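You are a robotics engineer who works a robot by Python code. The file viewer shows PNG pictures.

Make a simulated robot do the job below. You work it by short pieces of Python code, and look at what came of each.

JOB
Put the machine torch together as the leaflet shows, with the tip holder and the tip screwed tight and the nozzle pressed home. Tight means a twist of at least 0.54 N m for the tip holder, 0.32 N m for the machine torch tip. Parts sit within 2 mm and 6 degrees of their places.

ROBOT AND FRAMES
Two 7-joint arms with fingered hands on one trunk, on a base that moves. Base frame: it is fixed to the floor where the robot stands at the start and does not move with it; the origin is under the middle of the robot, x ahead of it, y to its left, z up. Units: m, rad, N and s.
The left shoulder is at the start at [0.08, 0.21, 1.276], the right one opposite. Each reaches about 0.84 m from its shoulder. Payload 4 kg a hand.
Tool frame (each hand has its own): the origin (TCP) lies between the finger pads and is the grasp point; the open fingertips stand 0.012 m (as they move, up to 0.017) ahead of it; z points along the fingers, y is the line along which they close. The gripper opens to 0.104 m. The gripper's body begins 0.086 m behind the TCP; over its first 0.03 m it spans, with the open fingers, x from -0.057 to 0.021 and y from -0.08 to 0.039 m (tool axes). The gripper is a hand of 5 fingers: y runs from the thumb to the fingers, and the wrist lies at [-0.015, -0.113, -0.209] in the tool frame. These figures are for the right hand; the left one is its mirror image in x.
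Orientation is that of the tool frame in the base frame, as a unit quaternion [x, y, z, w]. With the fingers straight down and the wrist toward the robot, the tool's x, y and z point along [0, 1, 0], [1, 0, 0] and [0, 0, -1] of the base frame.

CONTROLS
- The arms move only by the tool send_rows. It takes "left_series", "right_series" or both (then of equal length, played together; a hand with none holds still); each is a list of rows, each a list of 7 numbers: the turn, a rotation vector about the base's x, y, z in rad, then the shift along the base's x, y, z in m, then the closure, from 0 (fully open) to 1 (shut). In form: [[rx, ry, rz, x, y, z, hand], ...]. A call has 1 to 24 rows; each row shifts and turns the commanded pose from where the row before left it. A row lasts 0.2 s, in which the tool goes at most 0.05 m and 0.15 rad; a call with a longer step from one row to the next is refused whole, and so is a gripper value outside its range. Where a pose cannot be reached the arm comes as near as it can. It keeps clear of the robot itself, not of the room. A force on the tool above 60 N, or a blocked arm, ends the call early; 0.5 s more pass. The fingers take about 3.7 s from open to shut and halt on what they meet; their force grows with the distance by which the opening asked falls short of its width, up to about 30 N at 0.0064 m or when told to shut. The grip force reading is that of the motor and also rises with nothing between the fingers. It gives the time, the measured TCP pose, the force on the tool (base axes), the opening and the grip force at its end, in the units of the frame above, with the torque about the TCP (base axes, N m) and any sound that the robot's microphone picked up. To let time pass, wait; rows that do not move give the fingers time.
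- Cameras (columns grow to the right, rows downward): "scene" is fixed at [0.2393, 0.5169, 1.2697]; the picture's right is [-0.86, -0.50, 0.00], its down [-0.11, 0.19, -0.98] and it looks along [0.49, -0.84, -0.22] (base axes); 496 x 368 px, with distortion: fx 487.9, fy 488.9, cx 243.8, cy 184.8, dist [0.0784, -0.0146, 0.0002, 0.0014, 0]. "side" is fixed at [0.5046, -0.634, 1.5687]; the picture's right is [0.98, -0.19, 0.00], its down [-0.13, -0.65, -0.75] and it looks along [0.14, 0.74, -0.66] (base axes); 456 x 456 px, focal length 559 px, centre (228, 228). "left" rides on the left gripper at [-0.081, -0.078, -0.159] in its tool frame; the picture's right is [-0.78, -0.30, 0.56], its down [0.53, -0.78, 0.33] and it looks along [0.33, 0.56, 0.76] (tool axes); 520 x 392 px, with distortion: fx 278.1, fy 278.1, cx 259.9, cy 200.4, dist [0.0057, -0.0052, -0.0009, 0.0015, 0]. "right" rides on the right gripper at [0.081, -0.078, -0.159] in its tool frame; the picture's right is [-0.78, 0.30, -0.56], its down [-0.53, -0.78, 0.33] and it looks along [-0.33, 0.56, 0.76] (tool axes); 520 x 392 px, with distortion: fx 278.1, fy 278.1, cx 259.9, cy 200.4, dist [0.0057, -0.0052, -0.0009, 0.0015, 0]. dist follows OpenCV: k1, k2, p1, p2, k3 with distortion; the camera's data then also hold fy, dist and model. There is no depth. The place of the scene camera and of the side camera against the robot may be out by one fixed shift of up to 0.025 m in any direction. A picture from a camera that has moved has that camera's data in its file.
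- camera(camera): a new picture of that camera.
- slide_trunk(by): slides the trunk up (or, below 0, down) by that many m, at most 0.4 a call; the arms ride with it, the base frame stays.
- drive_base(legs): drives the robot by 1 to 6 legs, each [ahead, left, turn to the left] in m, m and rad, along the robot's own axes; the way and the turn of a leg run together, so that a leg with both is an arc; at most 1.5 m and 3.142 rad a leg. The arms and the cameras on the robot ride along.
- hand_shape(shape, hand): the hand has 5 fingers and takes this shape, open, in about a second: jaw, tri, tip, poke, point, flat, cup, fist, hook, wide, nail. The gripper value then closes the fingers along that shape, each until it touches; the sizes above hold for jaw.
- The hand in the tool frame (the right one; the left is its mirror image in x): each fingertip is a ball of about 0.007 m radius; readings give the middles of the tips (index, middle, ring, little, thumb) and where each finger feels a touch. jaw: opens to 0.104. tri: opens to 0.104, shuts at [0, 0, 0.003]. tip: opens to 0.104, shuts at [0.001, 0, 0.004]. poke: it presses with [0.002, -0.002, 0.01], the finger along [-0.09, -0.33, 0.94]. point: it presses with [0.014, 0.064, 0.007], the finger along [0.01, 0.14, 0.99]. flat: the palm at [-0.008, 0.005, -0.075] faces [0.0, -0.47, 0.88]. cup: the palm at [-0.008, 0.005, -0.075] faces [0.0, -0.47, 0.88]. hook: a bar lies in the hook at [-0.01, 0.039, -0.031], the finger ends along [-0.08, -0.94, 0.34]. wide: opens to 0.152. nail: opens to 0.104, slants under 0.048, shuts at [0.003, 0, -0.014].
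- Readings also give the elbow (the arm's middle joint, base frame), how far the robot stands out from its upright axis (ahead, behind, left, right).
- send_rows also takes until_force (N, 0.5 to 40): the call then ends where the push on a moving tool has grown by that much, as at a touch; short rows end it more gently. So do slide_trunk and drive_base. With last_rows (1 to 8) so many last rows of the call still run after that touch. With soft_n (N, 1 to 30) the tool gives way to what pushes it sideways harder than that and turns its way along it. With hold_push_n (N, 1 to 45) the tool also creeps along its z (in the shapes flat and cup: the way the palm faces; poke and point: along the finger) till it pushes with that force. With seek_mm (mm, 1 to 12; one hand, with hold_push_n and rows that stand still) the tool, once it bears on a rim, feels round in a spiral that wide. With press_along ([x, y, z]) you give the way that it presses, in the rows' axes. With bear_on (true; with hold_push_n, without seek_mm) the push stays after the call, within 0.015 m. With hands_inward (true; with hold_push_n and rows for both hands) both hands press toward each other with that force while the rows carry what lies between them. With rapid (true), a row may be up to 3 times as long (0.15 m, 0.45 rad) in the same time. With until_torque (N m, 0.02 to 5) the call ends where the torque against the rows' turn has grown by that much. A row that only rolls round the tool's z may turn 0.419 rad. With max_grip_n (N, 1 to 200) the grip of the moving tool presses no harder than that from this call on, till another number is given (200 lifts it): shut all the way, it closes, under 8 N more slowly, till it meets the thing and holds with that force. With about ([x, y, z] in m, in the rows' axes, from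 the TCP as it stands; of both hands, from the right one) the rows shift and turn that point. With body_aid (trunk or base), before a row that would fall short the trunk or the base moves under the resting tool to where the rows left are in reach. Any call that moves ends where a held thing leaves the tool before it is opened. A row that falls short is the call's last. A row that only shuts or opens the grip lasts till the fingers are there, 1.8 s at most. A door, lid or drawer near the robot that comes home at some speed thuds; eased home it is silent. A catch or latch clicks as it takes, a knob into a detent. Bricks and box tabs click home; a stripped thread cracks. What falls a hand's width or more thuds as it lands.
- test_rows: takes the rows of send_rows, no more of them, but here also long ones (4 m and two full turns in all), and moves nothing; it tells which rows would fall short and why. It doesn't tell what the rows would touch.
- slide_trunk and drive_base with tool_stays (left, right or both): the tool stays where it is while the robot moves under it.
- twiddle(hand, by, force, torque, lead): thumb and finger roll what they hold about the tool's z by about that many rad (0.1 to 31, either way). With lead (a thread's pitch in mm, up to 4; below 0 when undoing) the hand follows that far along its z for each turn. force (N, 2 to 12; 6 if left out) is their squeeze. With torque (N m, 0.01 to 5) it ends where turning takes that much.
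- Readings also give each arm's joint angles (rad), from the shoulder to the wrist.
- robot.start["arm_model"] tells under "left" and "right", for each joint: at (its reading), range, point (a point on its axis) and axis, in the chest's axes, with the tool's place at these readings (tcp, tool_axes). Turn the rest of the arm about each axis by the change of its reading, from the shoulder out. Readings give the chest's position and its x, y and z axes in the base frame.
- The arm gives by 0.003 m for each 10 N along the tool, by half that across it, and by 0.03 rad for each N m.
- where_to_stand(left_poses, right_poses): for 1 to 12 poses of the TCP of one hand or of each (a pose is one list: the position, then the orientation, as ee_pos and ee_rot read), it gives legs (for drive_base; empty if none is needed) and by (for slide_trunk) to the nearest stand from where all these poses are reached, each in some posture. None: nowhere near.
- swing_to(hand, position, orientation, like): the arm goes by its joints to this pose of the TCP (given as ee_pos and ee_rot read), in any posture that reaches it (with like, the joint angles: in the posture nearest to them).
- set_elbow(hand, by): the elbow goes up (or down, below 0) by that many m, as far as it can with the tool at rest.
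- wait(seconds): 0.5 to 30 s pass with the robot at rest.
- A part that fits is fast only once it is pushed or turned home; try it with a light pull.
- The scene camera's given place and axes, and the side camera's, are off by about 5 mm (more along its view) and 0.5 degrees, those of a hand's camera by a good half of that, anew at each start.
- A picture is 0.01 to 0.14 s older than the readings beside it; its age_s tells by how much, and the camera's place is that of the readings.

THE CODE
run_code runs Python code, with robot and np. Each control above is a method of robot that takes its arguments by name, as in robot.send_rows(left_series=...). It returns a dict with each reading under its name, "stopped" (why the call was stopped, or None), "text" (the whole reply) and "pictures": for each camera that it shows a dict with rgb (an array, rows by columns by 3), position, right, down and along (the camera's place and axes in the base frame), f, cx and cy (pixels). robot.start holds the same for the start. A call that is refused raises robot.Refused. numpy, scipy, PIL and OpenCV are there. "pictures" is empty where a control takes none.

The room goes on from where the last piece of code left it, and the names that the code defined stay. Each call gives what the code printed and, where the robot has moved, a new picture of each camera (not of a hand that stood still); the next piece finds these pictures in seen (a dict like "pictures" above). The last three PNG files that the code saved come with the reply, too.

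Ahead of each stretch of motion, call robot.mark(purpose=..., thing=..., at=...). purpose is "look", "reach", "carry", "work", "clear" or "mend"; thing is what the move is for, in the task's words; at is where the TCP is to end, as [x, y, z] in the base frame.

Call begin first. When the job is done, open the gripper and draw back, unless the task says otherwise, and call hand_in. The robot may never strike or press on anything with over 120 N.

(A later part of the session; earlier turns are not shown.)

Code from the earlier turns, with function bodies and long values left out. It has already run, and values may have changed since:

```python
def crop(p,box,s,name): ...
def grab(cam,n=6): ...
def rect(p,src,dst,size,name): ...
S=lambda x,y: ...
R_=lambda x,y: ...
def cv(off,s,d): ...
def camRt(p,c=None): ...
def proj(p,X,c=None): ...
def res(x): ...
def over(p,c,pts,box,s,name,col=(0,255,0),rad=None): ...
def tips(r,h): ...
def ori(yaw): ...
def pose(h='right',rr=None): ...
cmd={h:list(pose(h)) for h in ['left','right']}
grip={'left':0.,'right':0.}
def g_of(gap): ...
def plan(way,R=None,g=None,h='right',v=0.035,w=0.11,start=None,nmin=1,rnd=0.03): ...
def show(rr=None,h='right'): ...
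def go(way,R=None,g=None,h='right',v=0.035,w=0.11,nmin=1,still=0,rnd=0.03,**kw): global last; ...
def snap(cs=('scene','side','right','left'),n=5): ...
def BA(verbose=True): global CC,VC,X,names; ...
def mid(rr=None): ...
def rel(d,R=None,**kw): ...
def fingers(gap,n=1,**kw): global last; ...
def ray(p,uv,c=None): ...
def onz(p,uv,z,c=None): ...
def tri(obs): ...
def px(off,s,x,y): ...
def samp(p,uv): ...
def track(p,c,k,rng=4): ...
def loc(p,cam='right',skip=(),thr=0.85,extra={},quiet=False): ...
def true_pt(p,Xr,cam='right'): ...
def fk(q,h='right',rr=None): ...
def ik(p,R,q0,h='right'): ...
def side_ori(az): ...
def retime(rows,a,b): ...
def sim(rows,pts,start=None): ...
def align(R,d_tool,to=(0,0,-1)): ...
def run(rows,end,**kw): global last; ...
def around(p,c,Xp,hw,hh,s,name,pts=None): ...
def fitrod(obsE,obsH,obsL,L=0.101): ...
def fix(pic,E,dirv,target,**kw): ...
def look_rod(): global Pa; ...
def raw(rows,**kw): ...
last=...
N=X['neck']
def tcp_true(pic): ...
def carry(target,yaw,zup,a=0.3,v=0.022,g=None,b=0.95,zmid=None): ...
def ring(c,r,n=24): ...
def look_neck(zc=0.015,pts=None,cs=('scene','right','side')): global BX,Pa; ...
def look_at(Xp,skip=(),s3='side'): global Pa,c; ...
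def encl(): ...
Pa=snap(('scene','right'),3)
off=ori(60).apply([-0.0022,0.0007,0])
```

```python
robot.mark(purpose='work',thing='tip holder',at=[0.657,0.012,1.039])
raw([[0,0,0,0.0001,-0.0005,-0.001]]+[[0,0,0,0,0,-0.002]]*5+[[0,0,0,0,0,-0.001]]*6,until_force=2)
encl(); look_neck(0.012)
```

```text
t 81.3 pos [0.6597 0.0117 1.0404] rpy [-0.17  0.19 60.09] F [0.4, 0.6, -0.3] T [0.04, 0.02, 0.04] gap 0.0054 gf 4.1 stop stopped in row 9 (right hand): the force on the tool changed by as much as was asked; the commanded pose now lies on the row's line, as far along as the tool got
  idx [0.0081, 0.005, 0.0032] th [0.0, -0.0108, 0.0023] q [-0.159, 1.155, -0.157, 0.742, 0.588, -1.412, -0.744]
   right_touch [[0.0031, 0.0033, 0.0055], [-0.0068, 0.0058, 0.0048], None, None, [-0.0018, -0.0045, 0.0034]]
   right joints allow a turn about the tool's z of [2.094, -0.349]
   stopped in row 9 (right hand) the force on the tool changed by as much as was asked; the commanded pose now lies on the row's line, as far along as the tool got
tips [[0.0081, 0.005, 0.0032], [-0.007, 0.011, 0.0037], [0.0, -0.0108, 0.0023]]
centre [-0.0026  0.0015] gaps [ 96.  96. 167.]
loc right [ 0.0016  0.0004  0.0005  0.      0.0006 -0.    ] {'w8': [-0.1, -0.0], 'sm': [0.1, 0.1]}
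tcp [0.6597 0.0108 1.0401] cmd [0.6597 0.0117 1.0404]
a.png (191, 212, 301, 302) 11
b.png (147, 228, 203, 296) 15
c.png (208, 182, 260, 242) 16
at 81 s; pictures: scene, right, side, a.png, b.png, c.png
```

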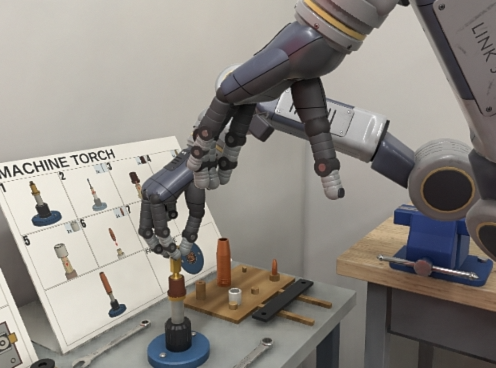

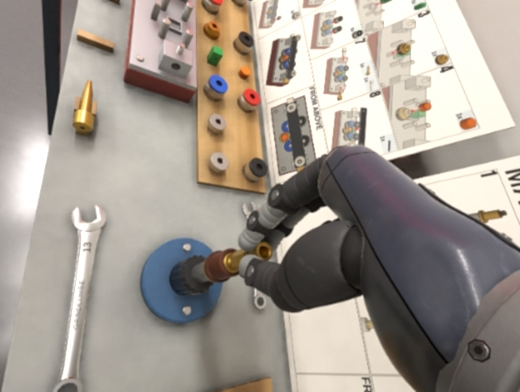

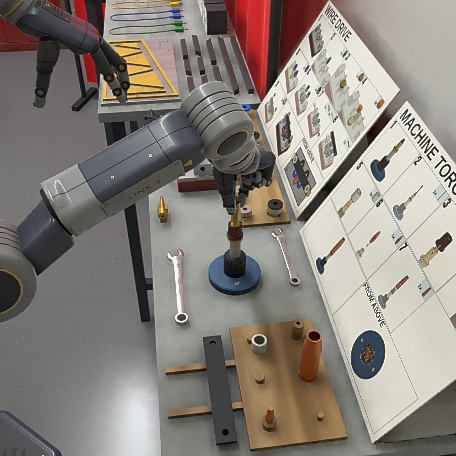

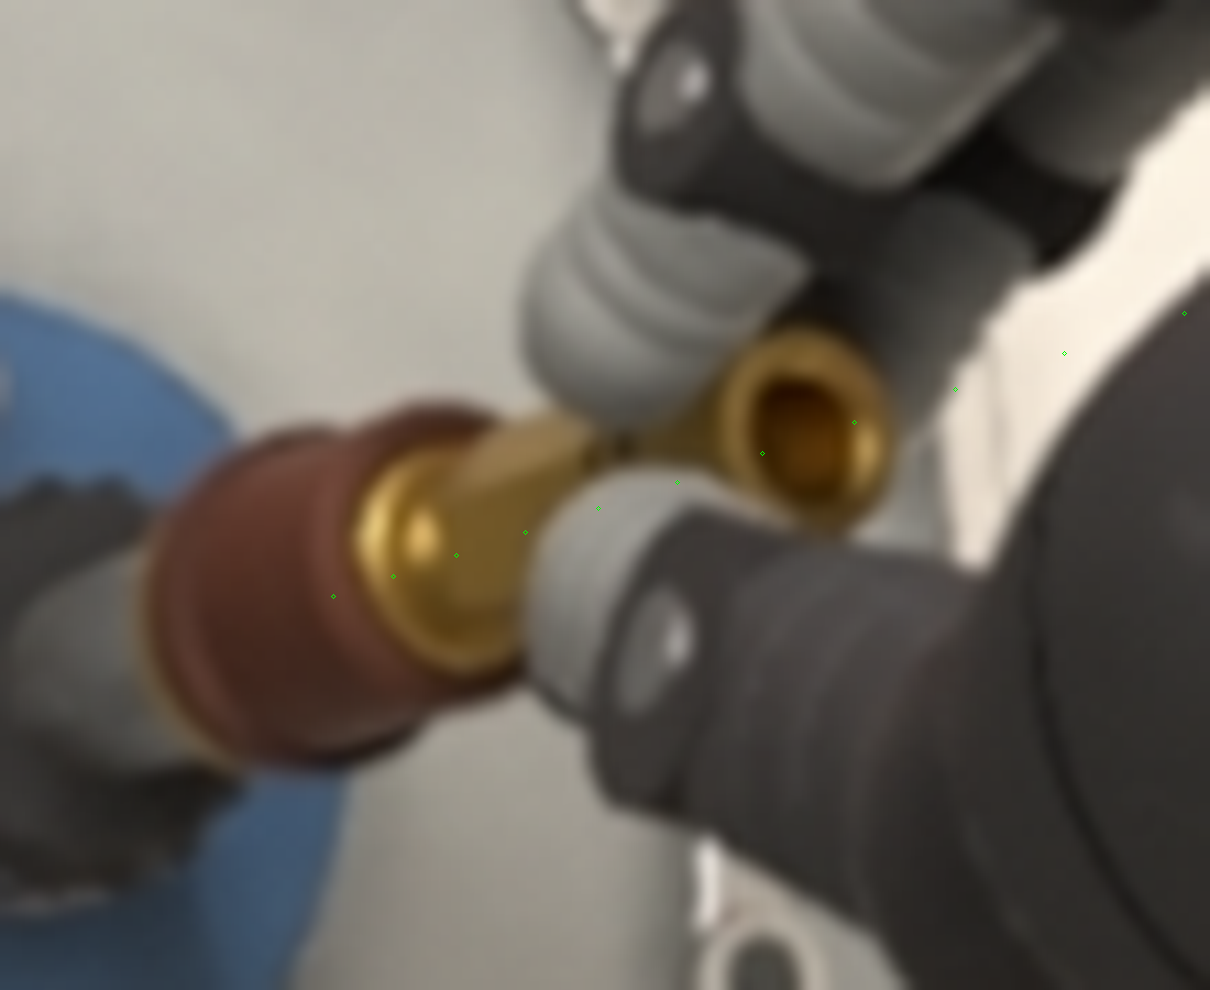

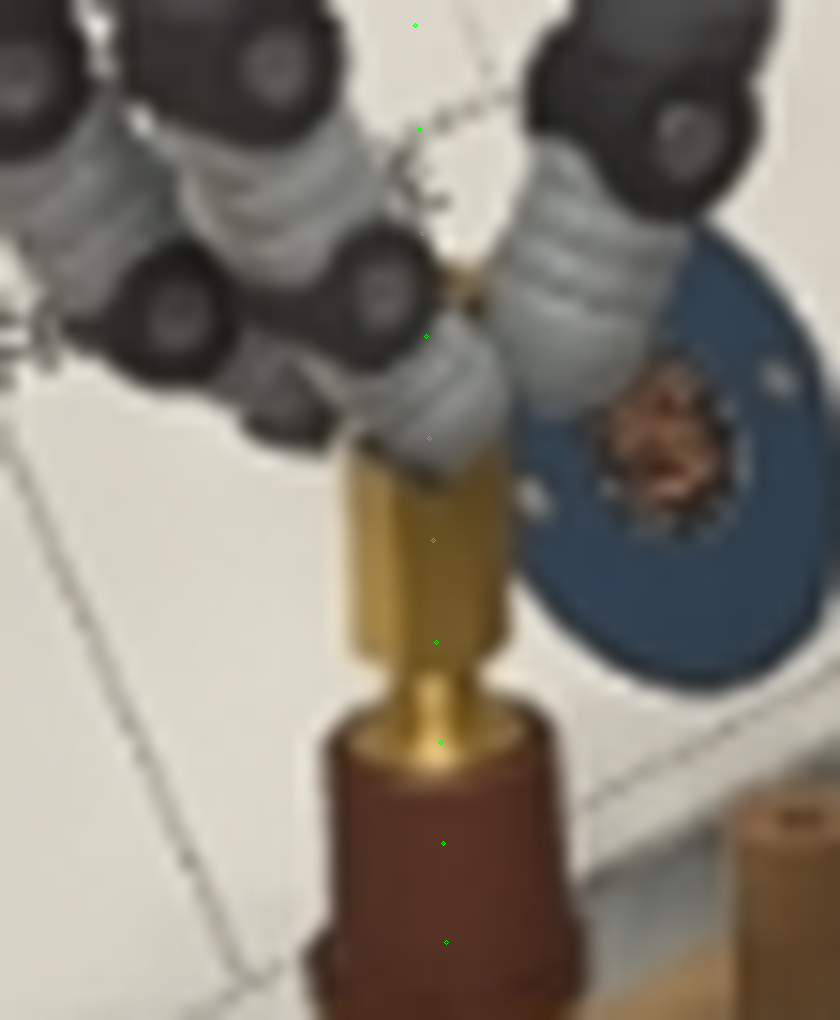

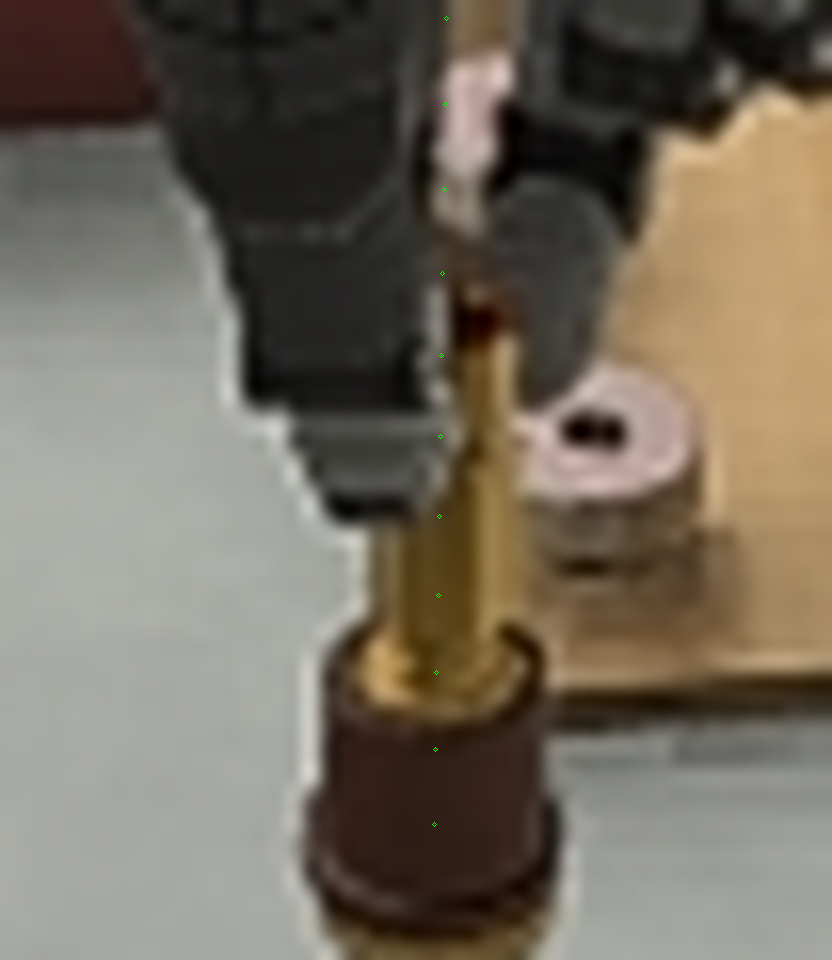

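```python
raw([[0,0,-0.12,0,0,0]]*10,hold_push_n=2,about=[0.0027,-0.0005,0])
encl(); look_neck(0.012)
```

```text
t 83.7 pos [0.6623 0.0138 1.0391] rpy [ 0.    0.   -8.51] F [0.9, 1.0, 1.3] T [-0.01, 0.01, 0.05] gap 0.0034 gf 5.2 stop None
  idx [0.0099, 0.0044, 0.0028] th [0.0001, -0.0111, 0.0037] q [-0.344, 1.056, -0.239, 0.944, -0.176, -1.464, 0.641]
   right_touch [[0.0029, 0.002, 0.0035], [-0.0057, 0.0063, 0.0049], None, None, [-0.0009, -0.0054, 0.004]]
   right joints allow a turn about the tool's z of [0.873, -1.571]
tips [[0.0099, 0.0044, 0.0028], [-0.0093, 0.0116, 0.0043], [0.0001, -0.0111, 0.0037]]
centre [-0.0032  0.0005] gaps [ 91. 102. 167.]
loc right [ 0.0016 -0.0017  0.0007  0.0005  0.0003  0.0003] {'w8': [-0.1, 0.3], 'sm': [0.1, -0.1]}
tcp [0.6621 0.0127 1.0391] cmd [0.6623 0.0138 1.0391]
a.png (191, 212, 301, 302) 11
b.png (147, 228, 203, 296) 15
c.png (208, 182, 260, 242) 16
at 84 s; pictures: scene, right, side, a.png, b.png, c.png
```

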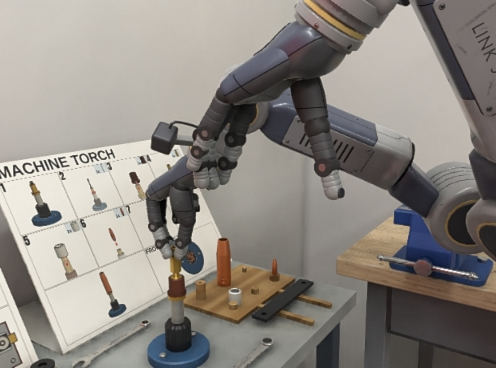

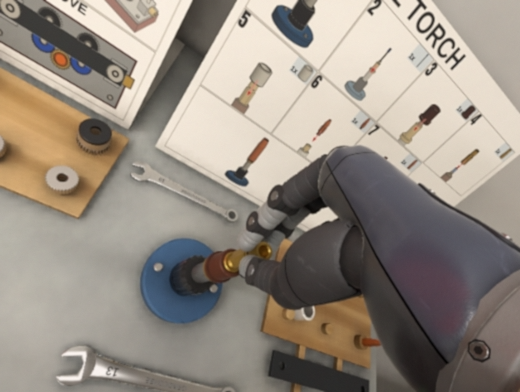

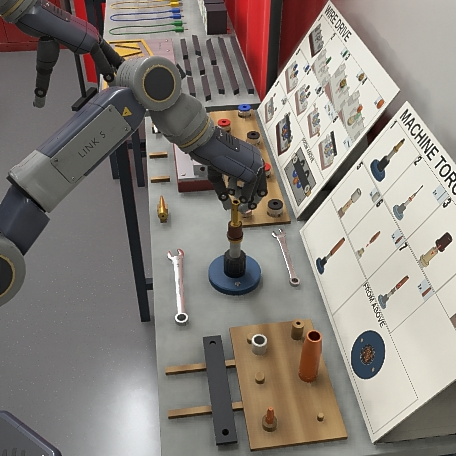

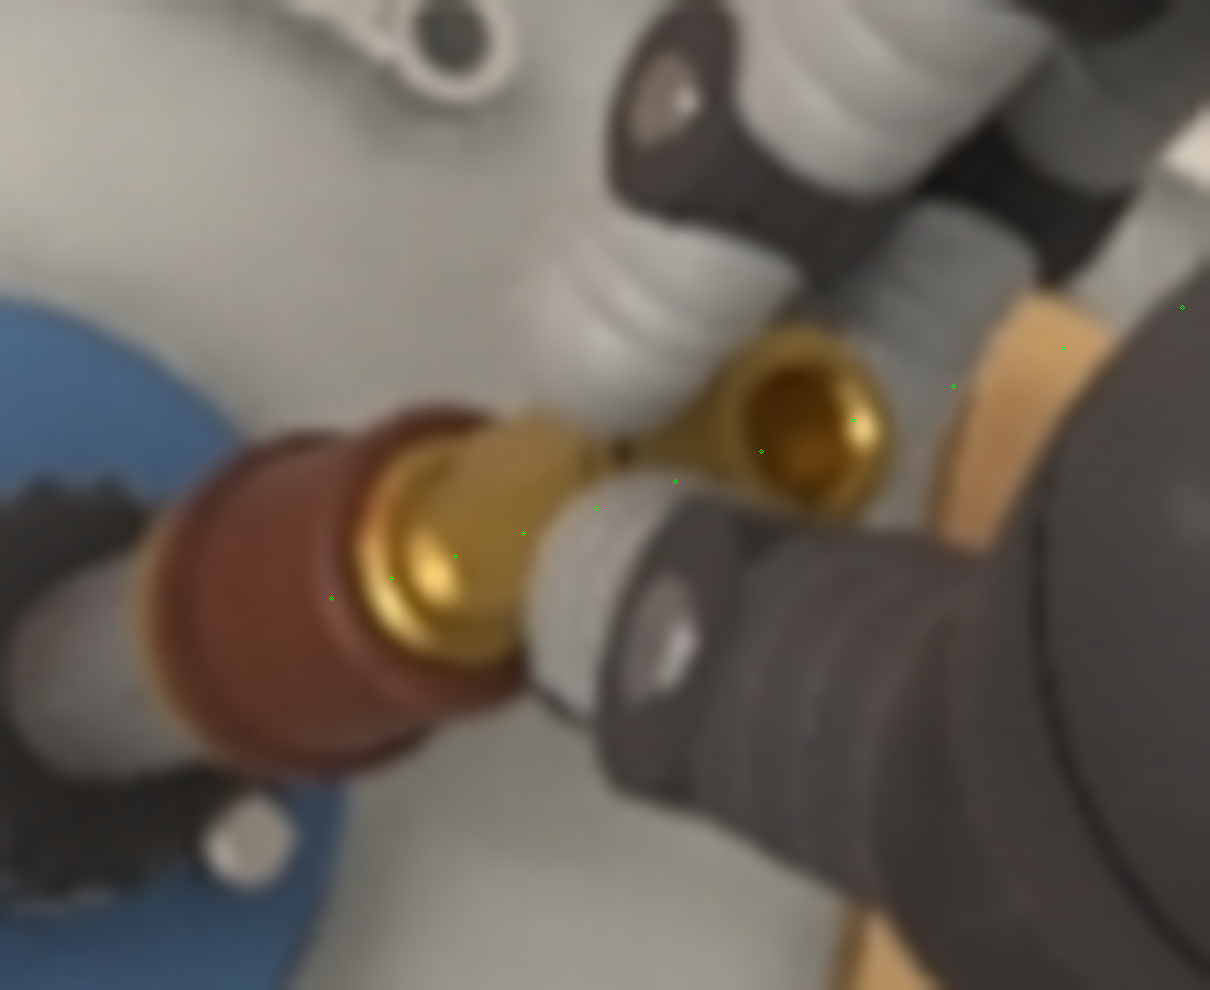

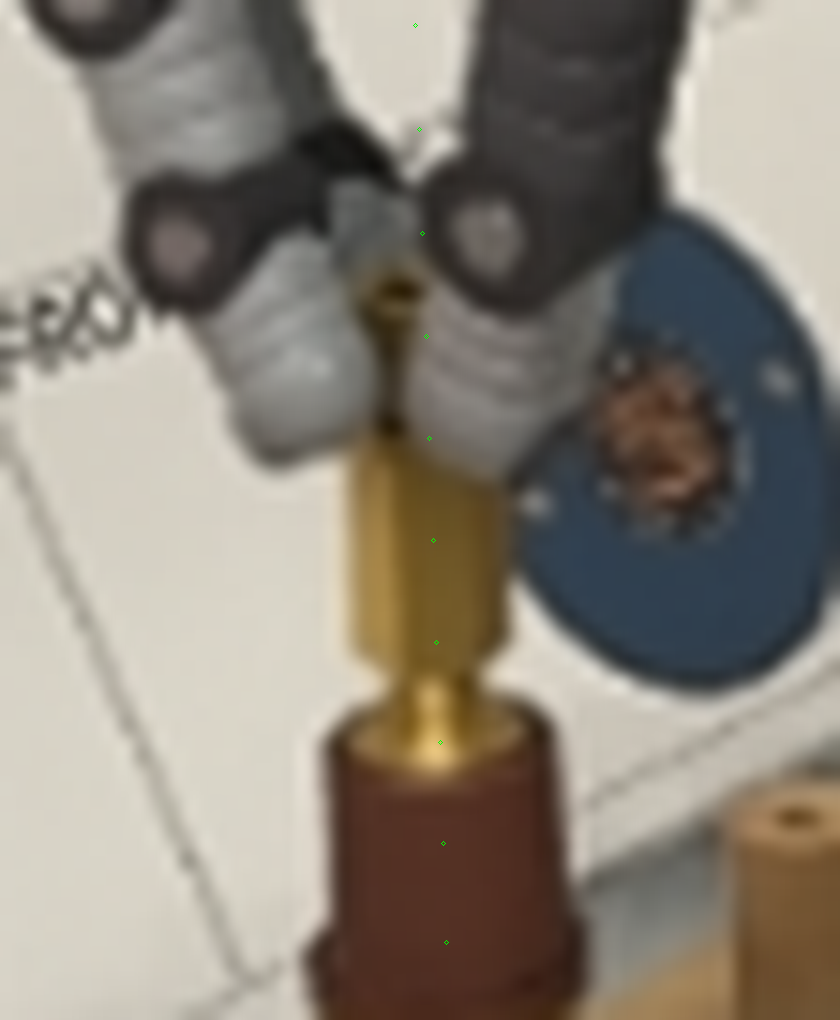

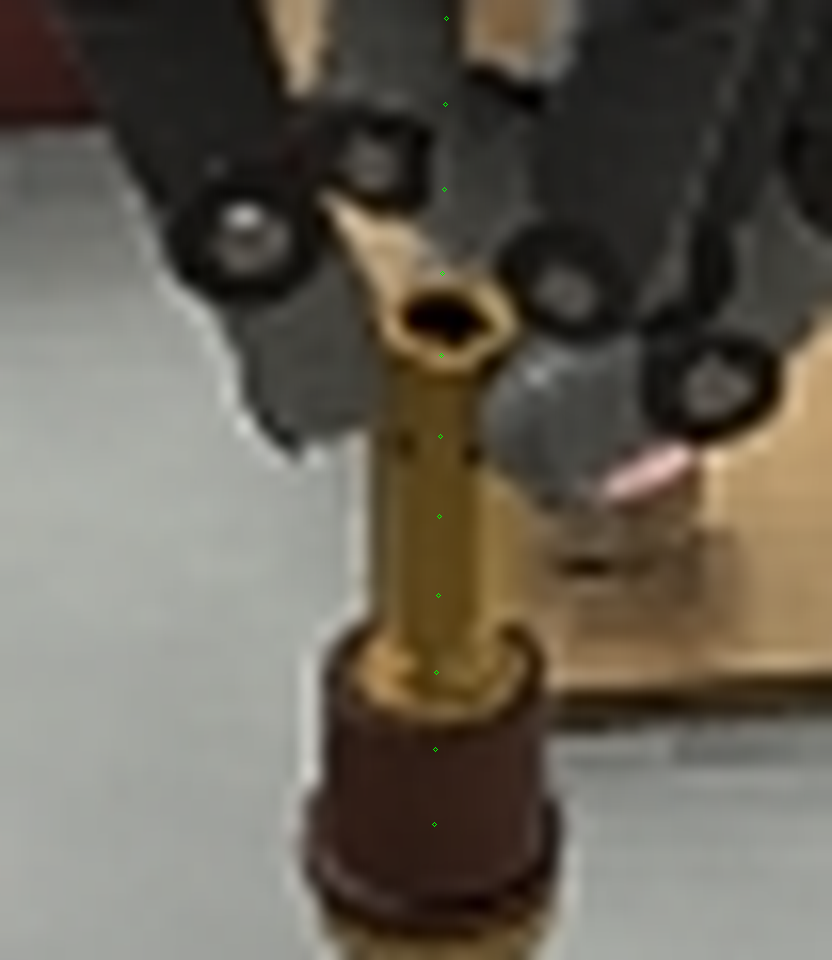

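```python
fingers(0.024)
rel([-0.0008,-0.0025,0.018],ori(40),g=g_of(0.06),w=0.13)
last=robot.hand_shape(shape='tip',hand='right'); grip['right']=0; show()
look_neck(0.012)
```

```text
t 85.2 pos [0.6619 0.0133 1.0385] rpy [-0.09  0.07 -8.92] F [0.8, 0.9, 0.2] T [-0.03, 0.03, 0.03] gap 0.0226 gf 0.1 stop None
  idx [0.0088, 0.0183, 0.004] th [-0.0001, -0.0198, 0.0026] q [-0.347, 1.058, -0.241, 0.939, -0.18, -1.466, 0.649]
   left_mean force [0.11, -0.06, -0.12]
   right_mean force [-0.12, 0.62, 0.68]
   right joints allow a turn about the tool's z of [0.873, -1.571]
t 87.4 pos [0.6615 0.0102 1.0572] rpy [-0.46  0.17 39.84] F [-0.4, -0.5, 0.1] T [0.01, 0.05, 0.0] gap 0.0589 gf 0.2 stop None
  idx [0.0083, 0.0368, 0.004] th [0.0005, -0.0378, 0.0036] q [-0.194, 1.094, -0.173, 0.929, 0.372, -1.398, -0.325]
   right joints allow a turn about the tool's z of [1.745, -0.698]
t 88.3 pos [0.6611 0.0103 1.0569] rpy [-0.46  0.17 39.69] F [0.3, 0.1, 0.0] T [0.03, -0.01, -0.01] gap 0.0992 gf 0.1 stop None
  idx [0.0004, 0.0594, 0.002] th [0.0008, -0.0587, 0.0021] q [-0.194, 1.094, -0.173, 0.93, 0.372, -1.398, -0.321]
loc right [ 0.0015  0.0011  0.0002 -0.0002  0.0004 -0.0001] {'w8': [-0.0, -0.0], 'sm': [0.0, 0.1]}
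tcp [0.6605 0.0098 1.0566] cmd [0.6615 0.0113 1.0571]
a.png (177, 214, 287, 304) 11
b.png (147, 228, 203, 296) 15
c.png (208, 182, 260, 242) 16
at 88 s; pictures: scene, right, side, a.png, b.png, c.png
```

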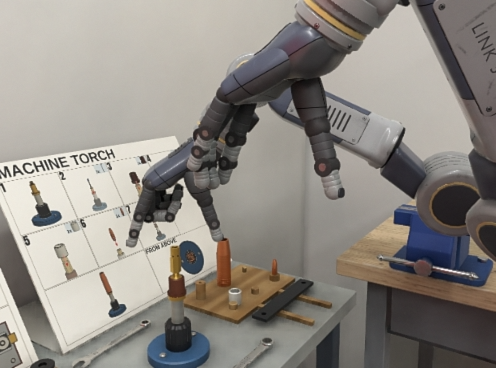

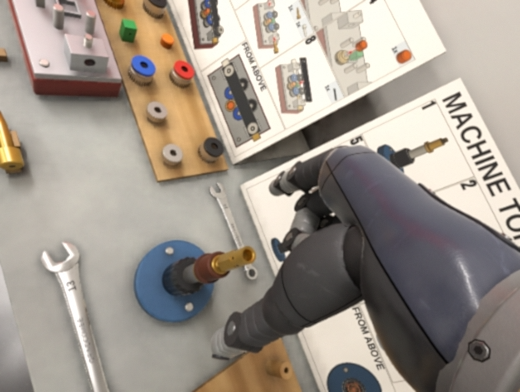

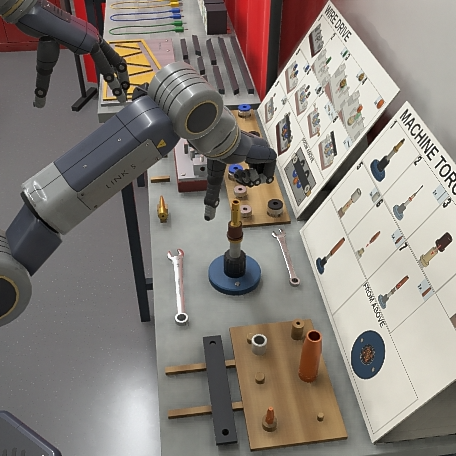

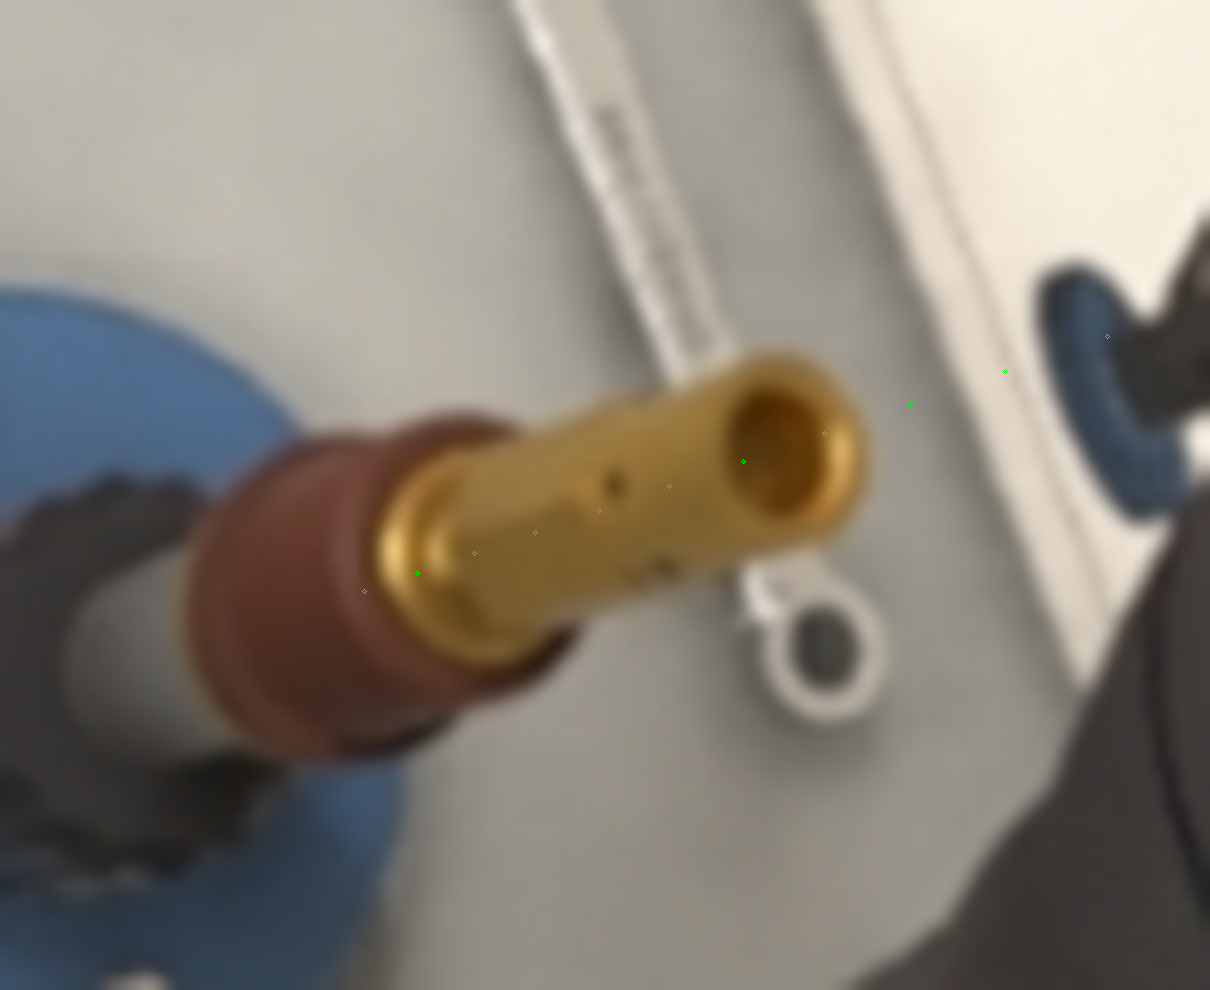

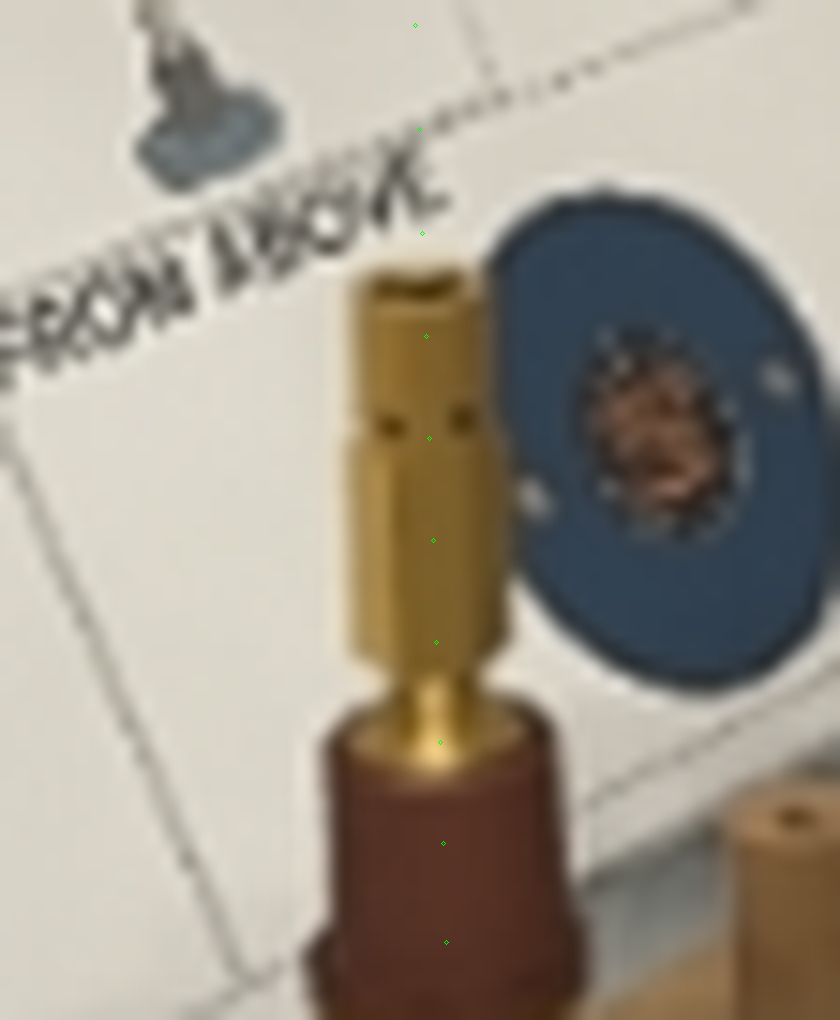

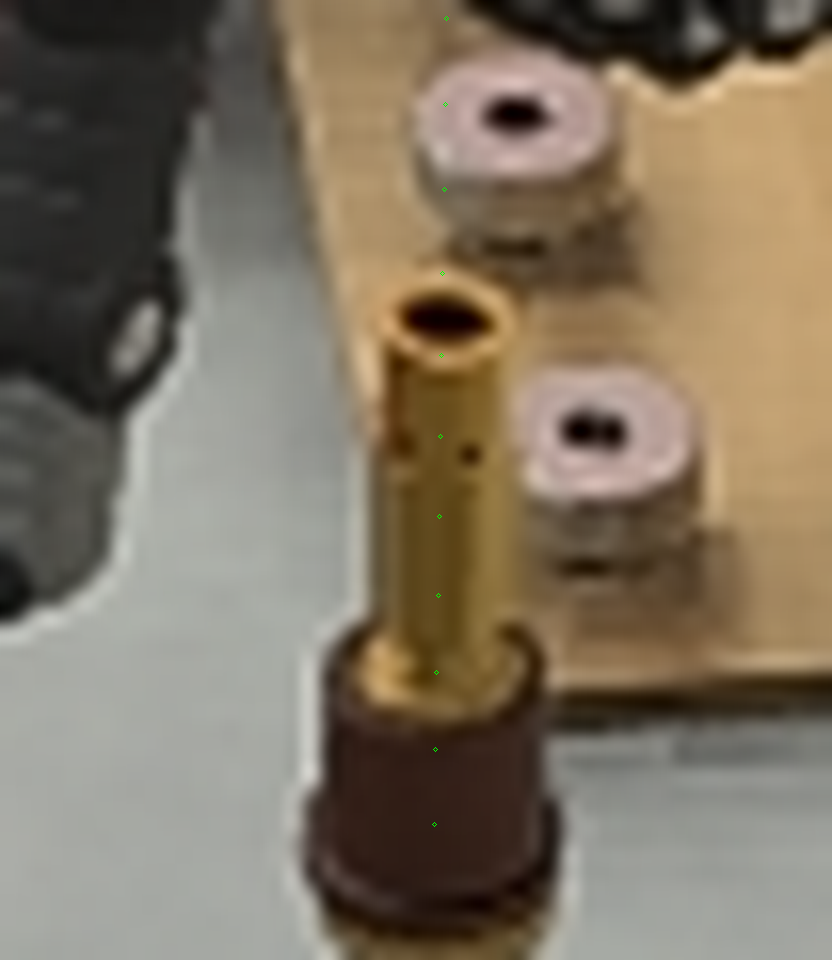

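```python
N=np.array([0.6615,0.0107,1.0098]); P10=Pa
rel(np.array([0.6617,0.0100,1.0402])-tcp_true(Pa['right']),g=g_of(0.021),nmin=14,max_grip_n=200)
look_neck(0.012)
```

```text
t 93.0 pos [0.6618 0.0102 1.0395] rpy [-0.25  0.26 39.69] F [-0.2, -0.7, 0.1] T [-0.01, -0.03, 0.0] gap 0.0205 gf 0.0 stop None
  idx [0.001, 0.0162, 0.0043] th [0.0003, -0.0177, 0.0029] q [-0.194, 1.065, -0.173, 0.922, 0.37, -1.365, -0.332]
   right joints allow a turn about the tool's z of [1.745, -0.698]
loc right [ 0.003  -0.0031  0.0012  0.0011  0.0008 -0.0001] {'sm': [0.1, 0.1]}
tcp [0.6626 0.0082 1.0402] cmd [0.6627 0.0115 1.0407]
a.png (188, 210, 298, 300) 11
b.png (147, 228, 203, 296) 15
c.png (209, 182, 261, 242) 16
at 93 s; pictures: scene, right, side, a.png, b.png, c.png
```

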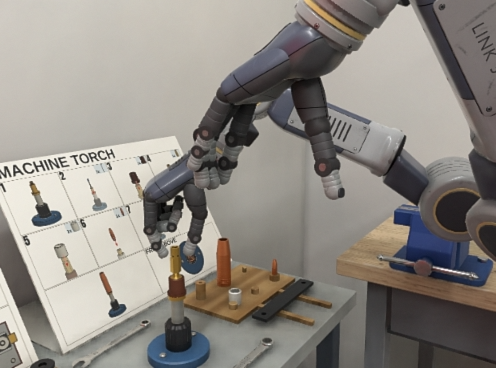

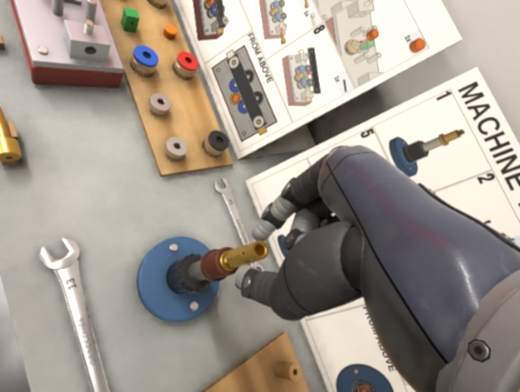

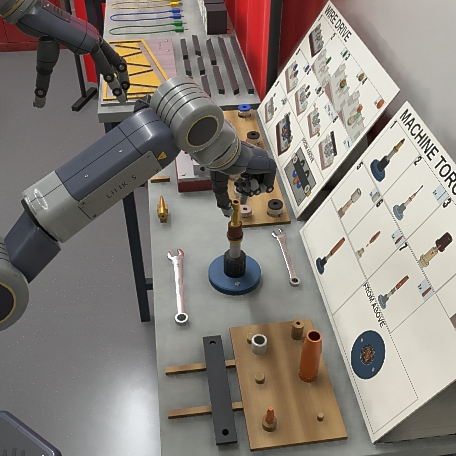

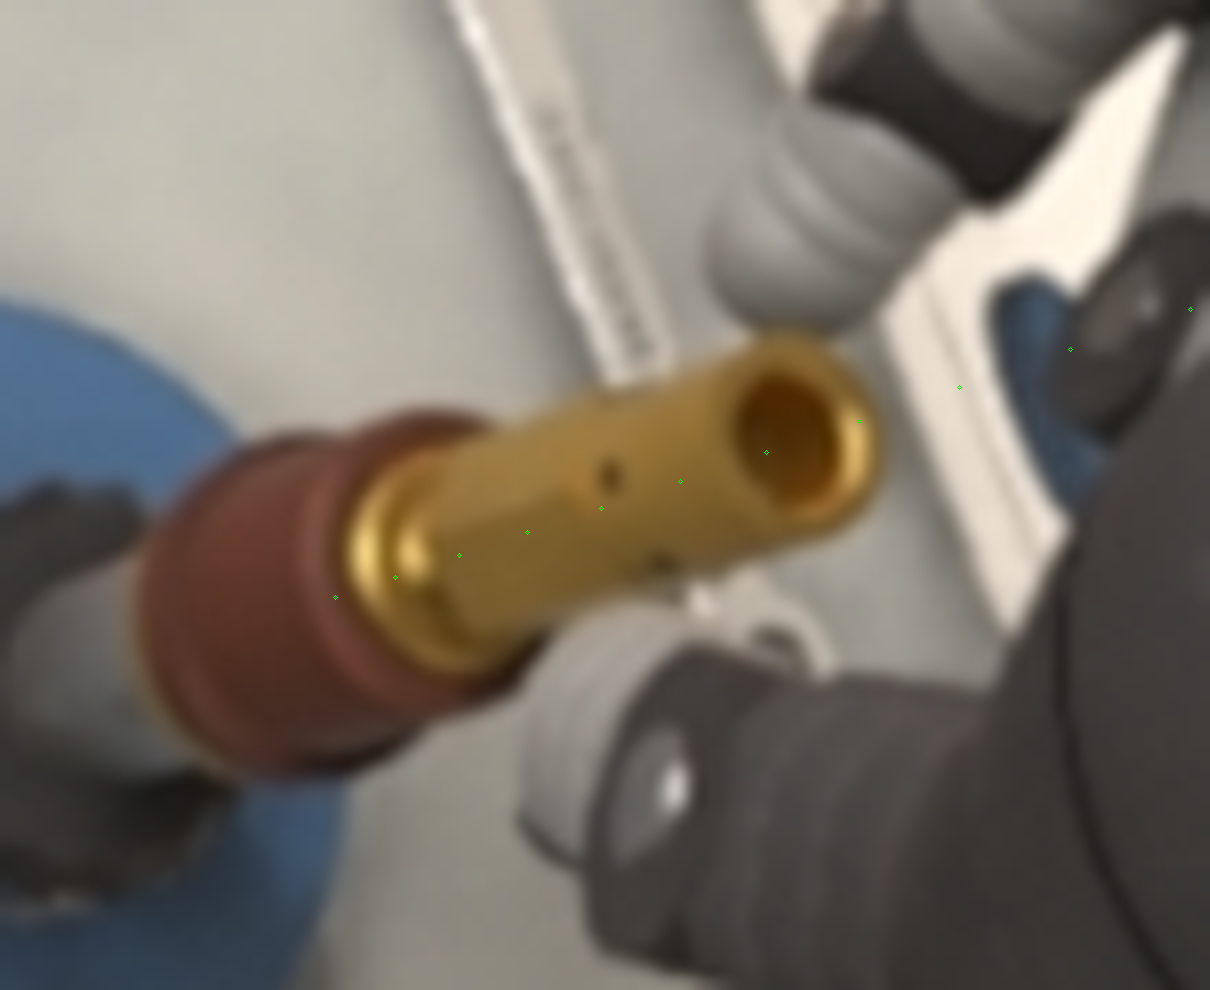

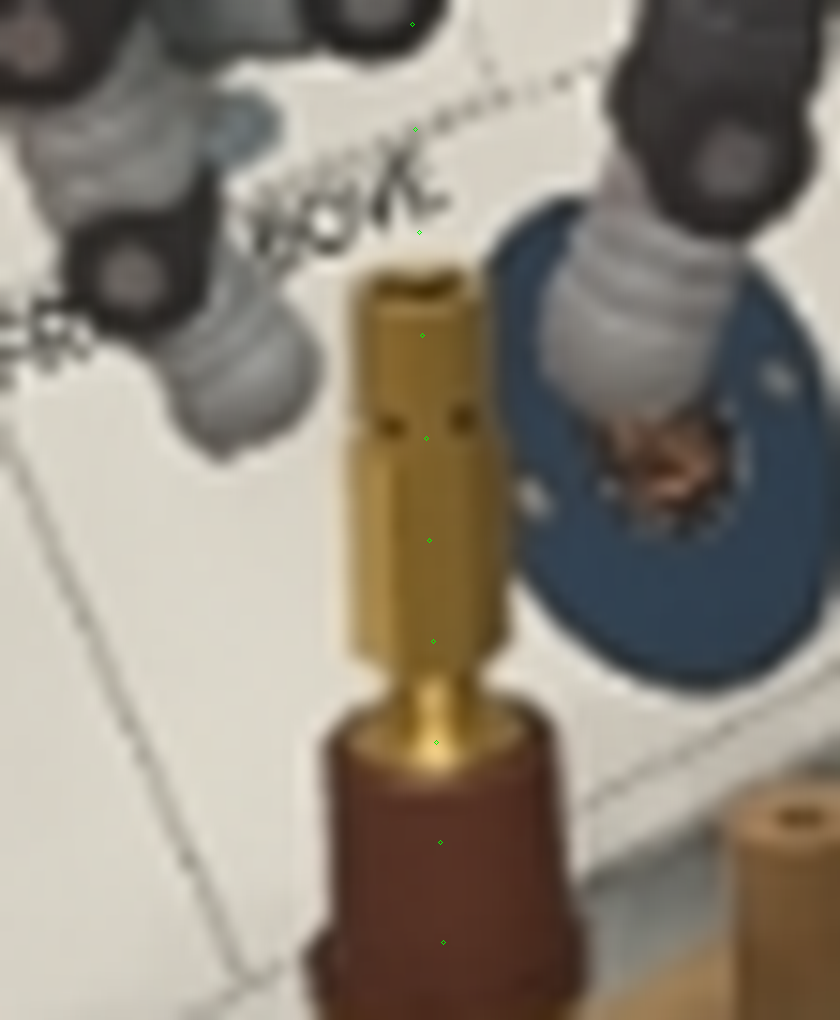

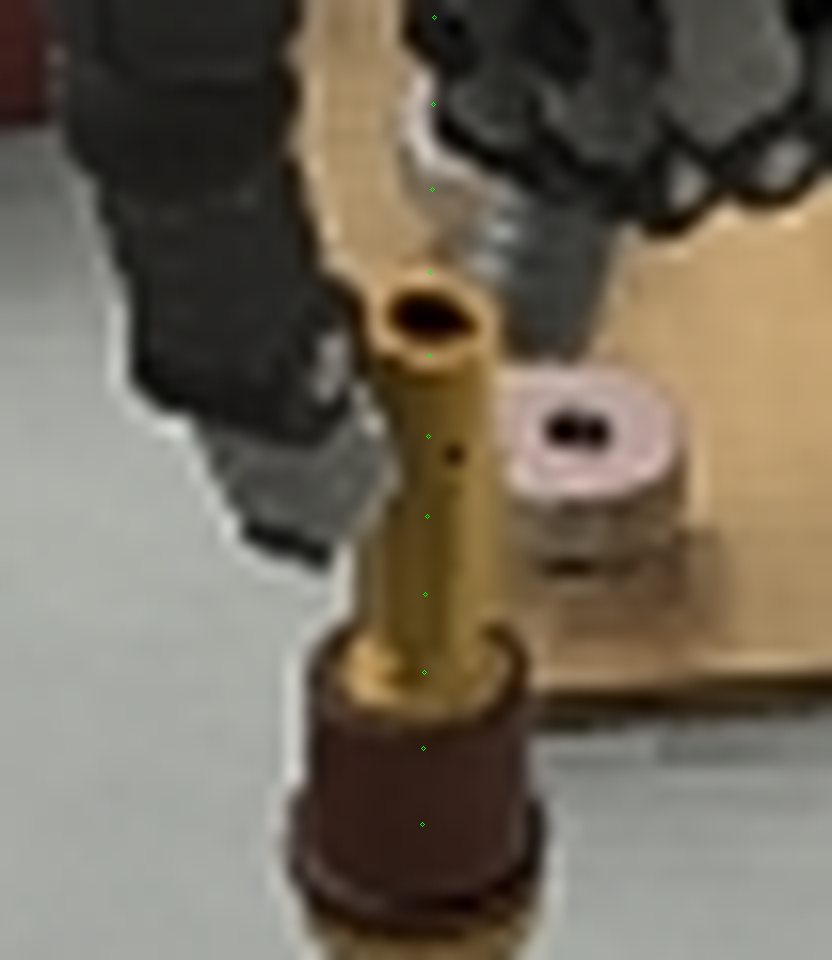

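```python
robot.mark(purpose='work',thing='tip holder',at=[0.6617,0.010,1.032])
last=robot.twiddle(hand='right',by=9,force=5,lead=1.5,torque=0.15); print(last['text']); cmd['right']=list(pose())
look_neck(0.012)
```

```text
t: 121.6
left_ee_pos: [0.4529, 0.1223, 1.179]
left_ee_rot: [0.708, 0.707, 0.0, -0.002]
left_ft_force: [0.0, 0.2, 0.3]
left_mean force: [-0.05, 0.06, -0.04]
left_torque: [0.01, 0.01, 0.0]
left_finger_gap: 0.1036
left_finger_force: 0.0
left_shape: jaw
left_fingertips: [[-0.0063, 0.0573, 0.0032], [0.0109, 0.0587, 0.0041], [0.0283, 0.0601, -0.0003], [0.0425, 0.0571, -0.0187], [-0.0006, -0.0595, 0.0024]]
left_joint angles: [-0.885, 1.161, 0.677, 2.009, -0.935, -2.012, -0.515]
left_elbow: [0.2394, -0.0068, 1.1463]
right_ee_pos: [0.6634, 0.0105, 1.0378]
right_ee_rot: [0.425, 0.905, -0.003, 0.003]
right_ft_force: [-0.1, 0.0, -0.3]
right_mean force: [0.17, 0.04, 0.09]
right_torque: [0.02, -0.02, 0.0]
right_finger_gap: 0.01
right_finger_force: 0.1
right_shape: tip
right_fingertips: [[0.0065, 0.0152, 0.0044], [-0.0087, -0.0017, -0.0468], [-0.0245, -0.0076, -0.0535], [-0.0366, -0.0066, -0.0609], [-0.0067, -0.0138, 0.0037]]
right_joint angles: [-0.194, 1.061, -0.173, 0.922, 0.37, -1.36, -0.332]
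right_elbow: [0.3279, -0.164, 1.1111]
trunk travel left (down, up): [-0.653, 0.187]
robot x, y, heading: [-0.0027, -0.0013, -0.001]
stands out: [0.719, 0.27, 0.301, 0.286]
chest position: [0.0046, 0.0, 1.2785]
chest axes: [[1.0, 0.0, -0.003], [0.0, 1.0, 0.0002], [0.003, -0.0002, 1.0]]
fingers rolled: 9.076
strokes: 13
loc right [ 0.0017 -0.0009  0.0006  0.0003  0.0005 -0.0001] {'sm': [0.0, 0.0]}
tcp [0.6635 0.0096 1.0379] cmd [0.6634 0.0105 1.0378]
a.png (190, 210, 300, 300) 11
b.png (147, 228, 203, 296) 15
c.png (209, 182, 261, 242) 16
at 122 s; pictures: scene, right, side, a.png, b.png, c.png
```

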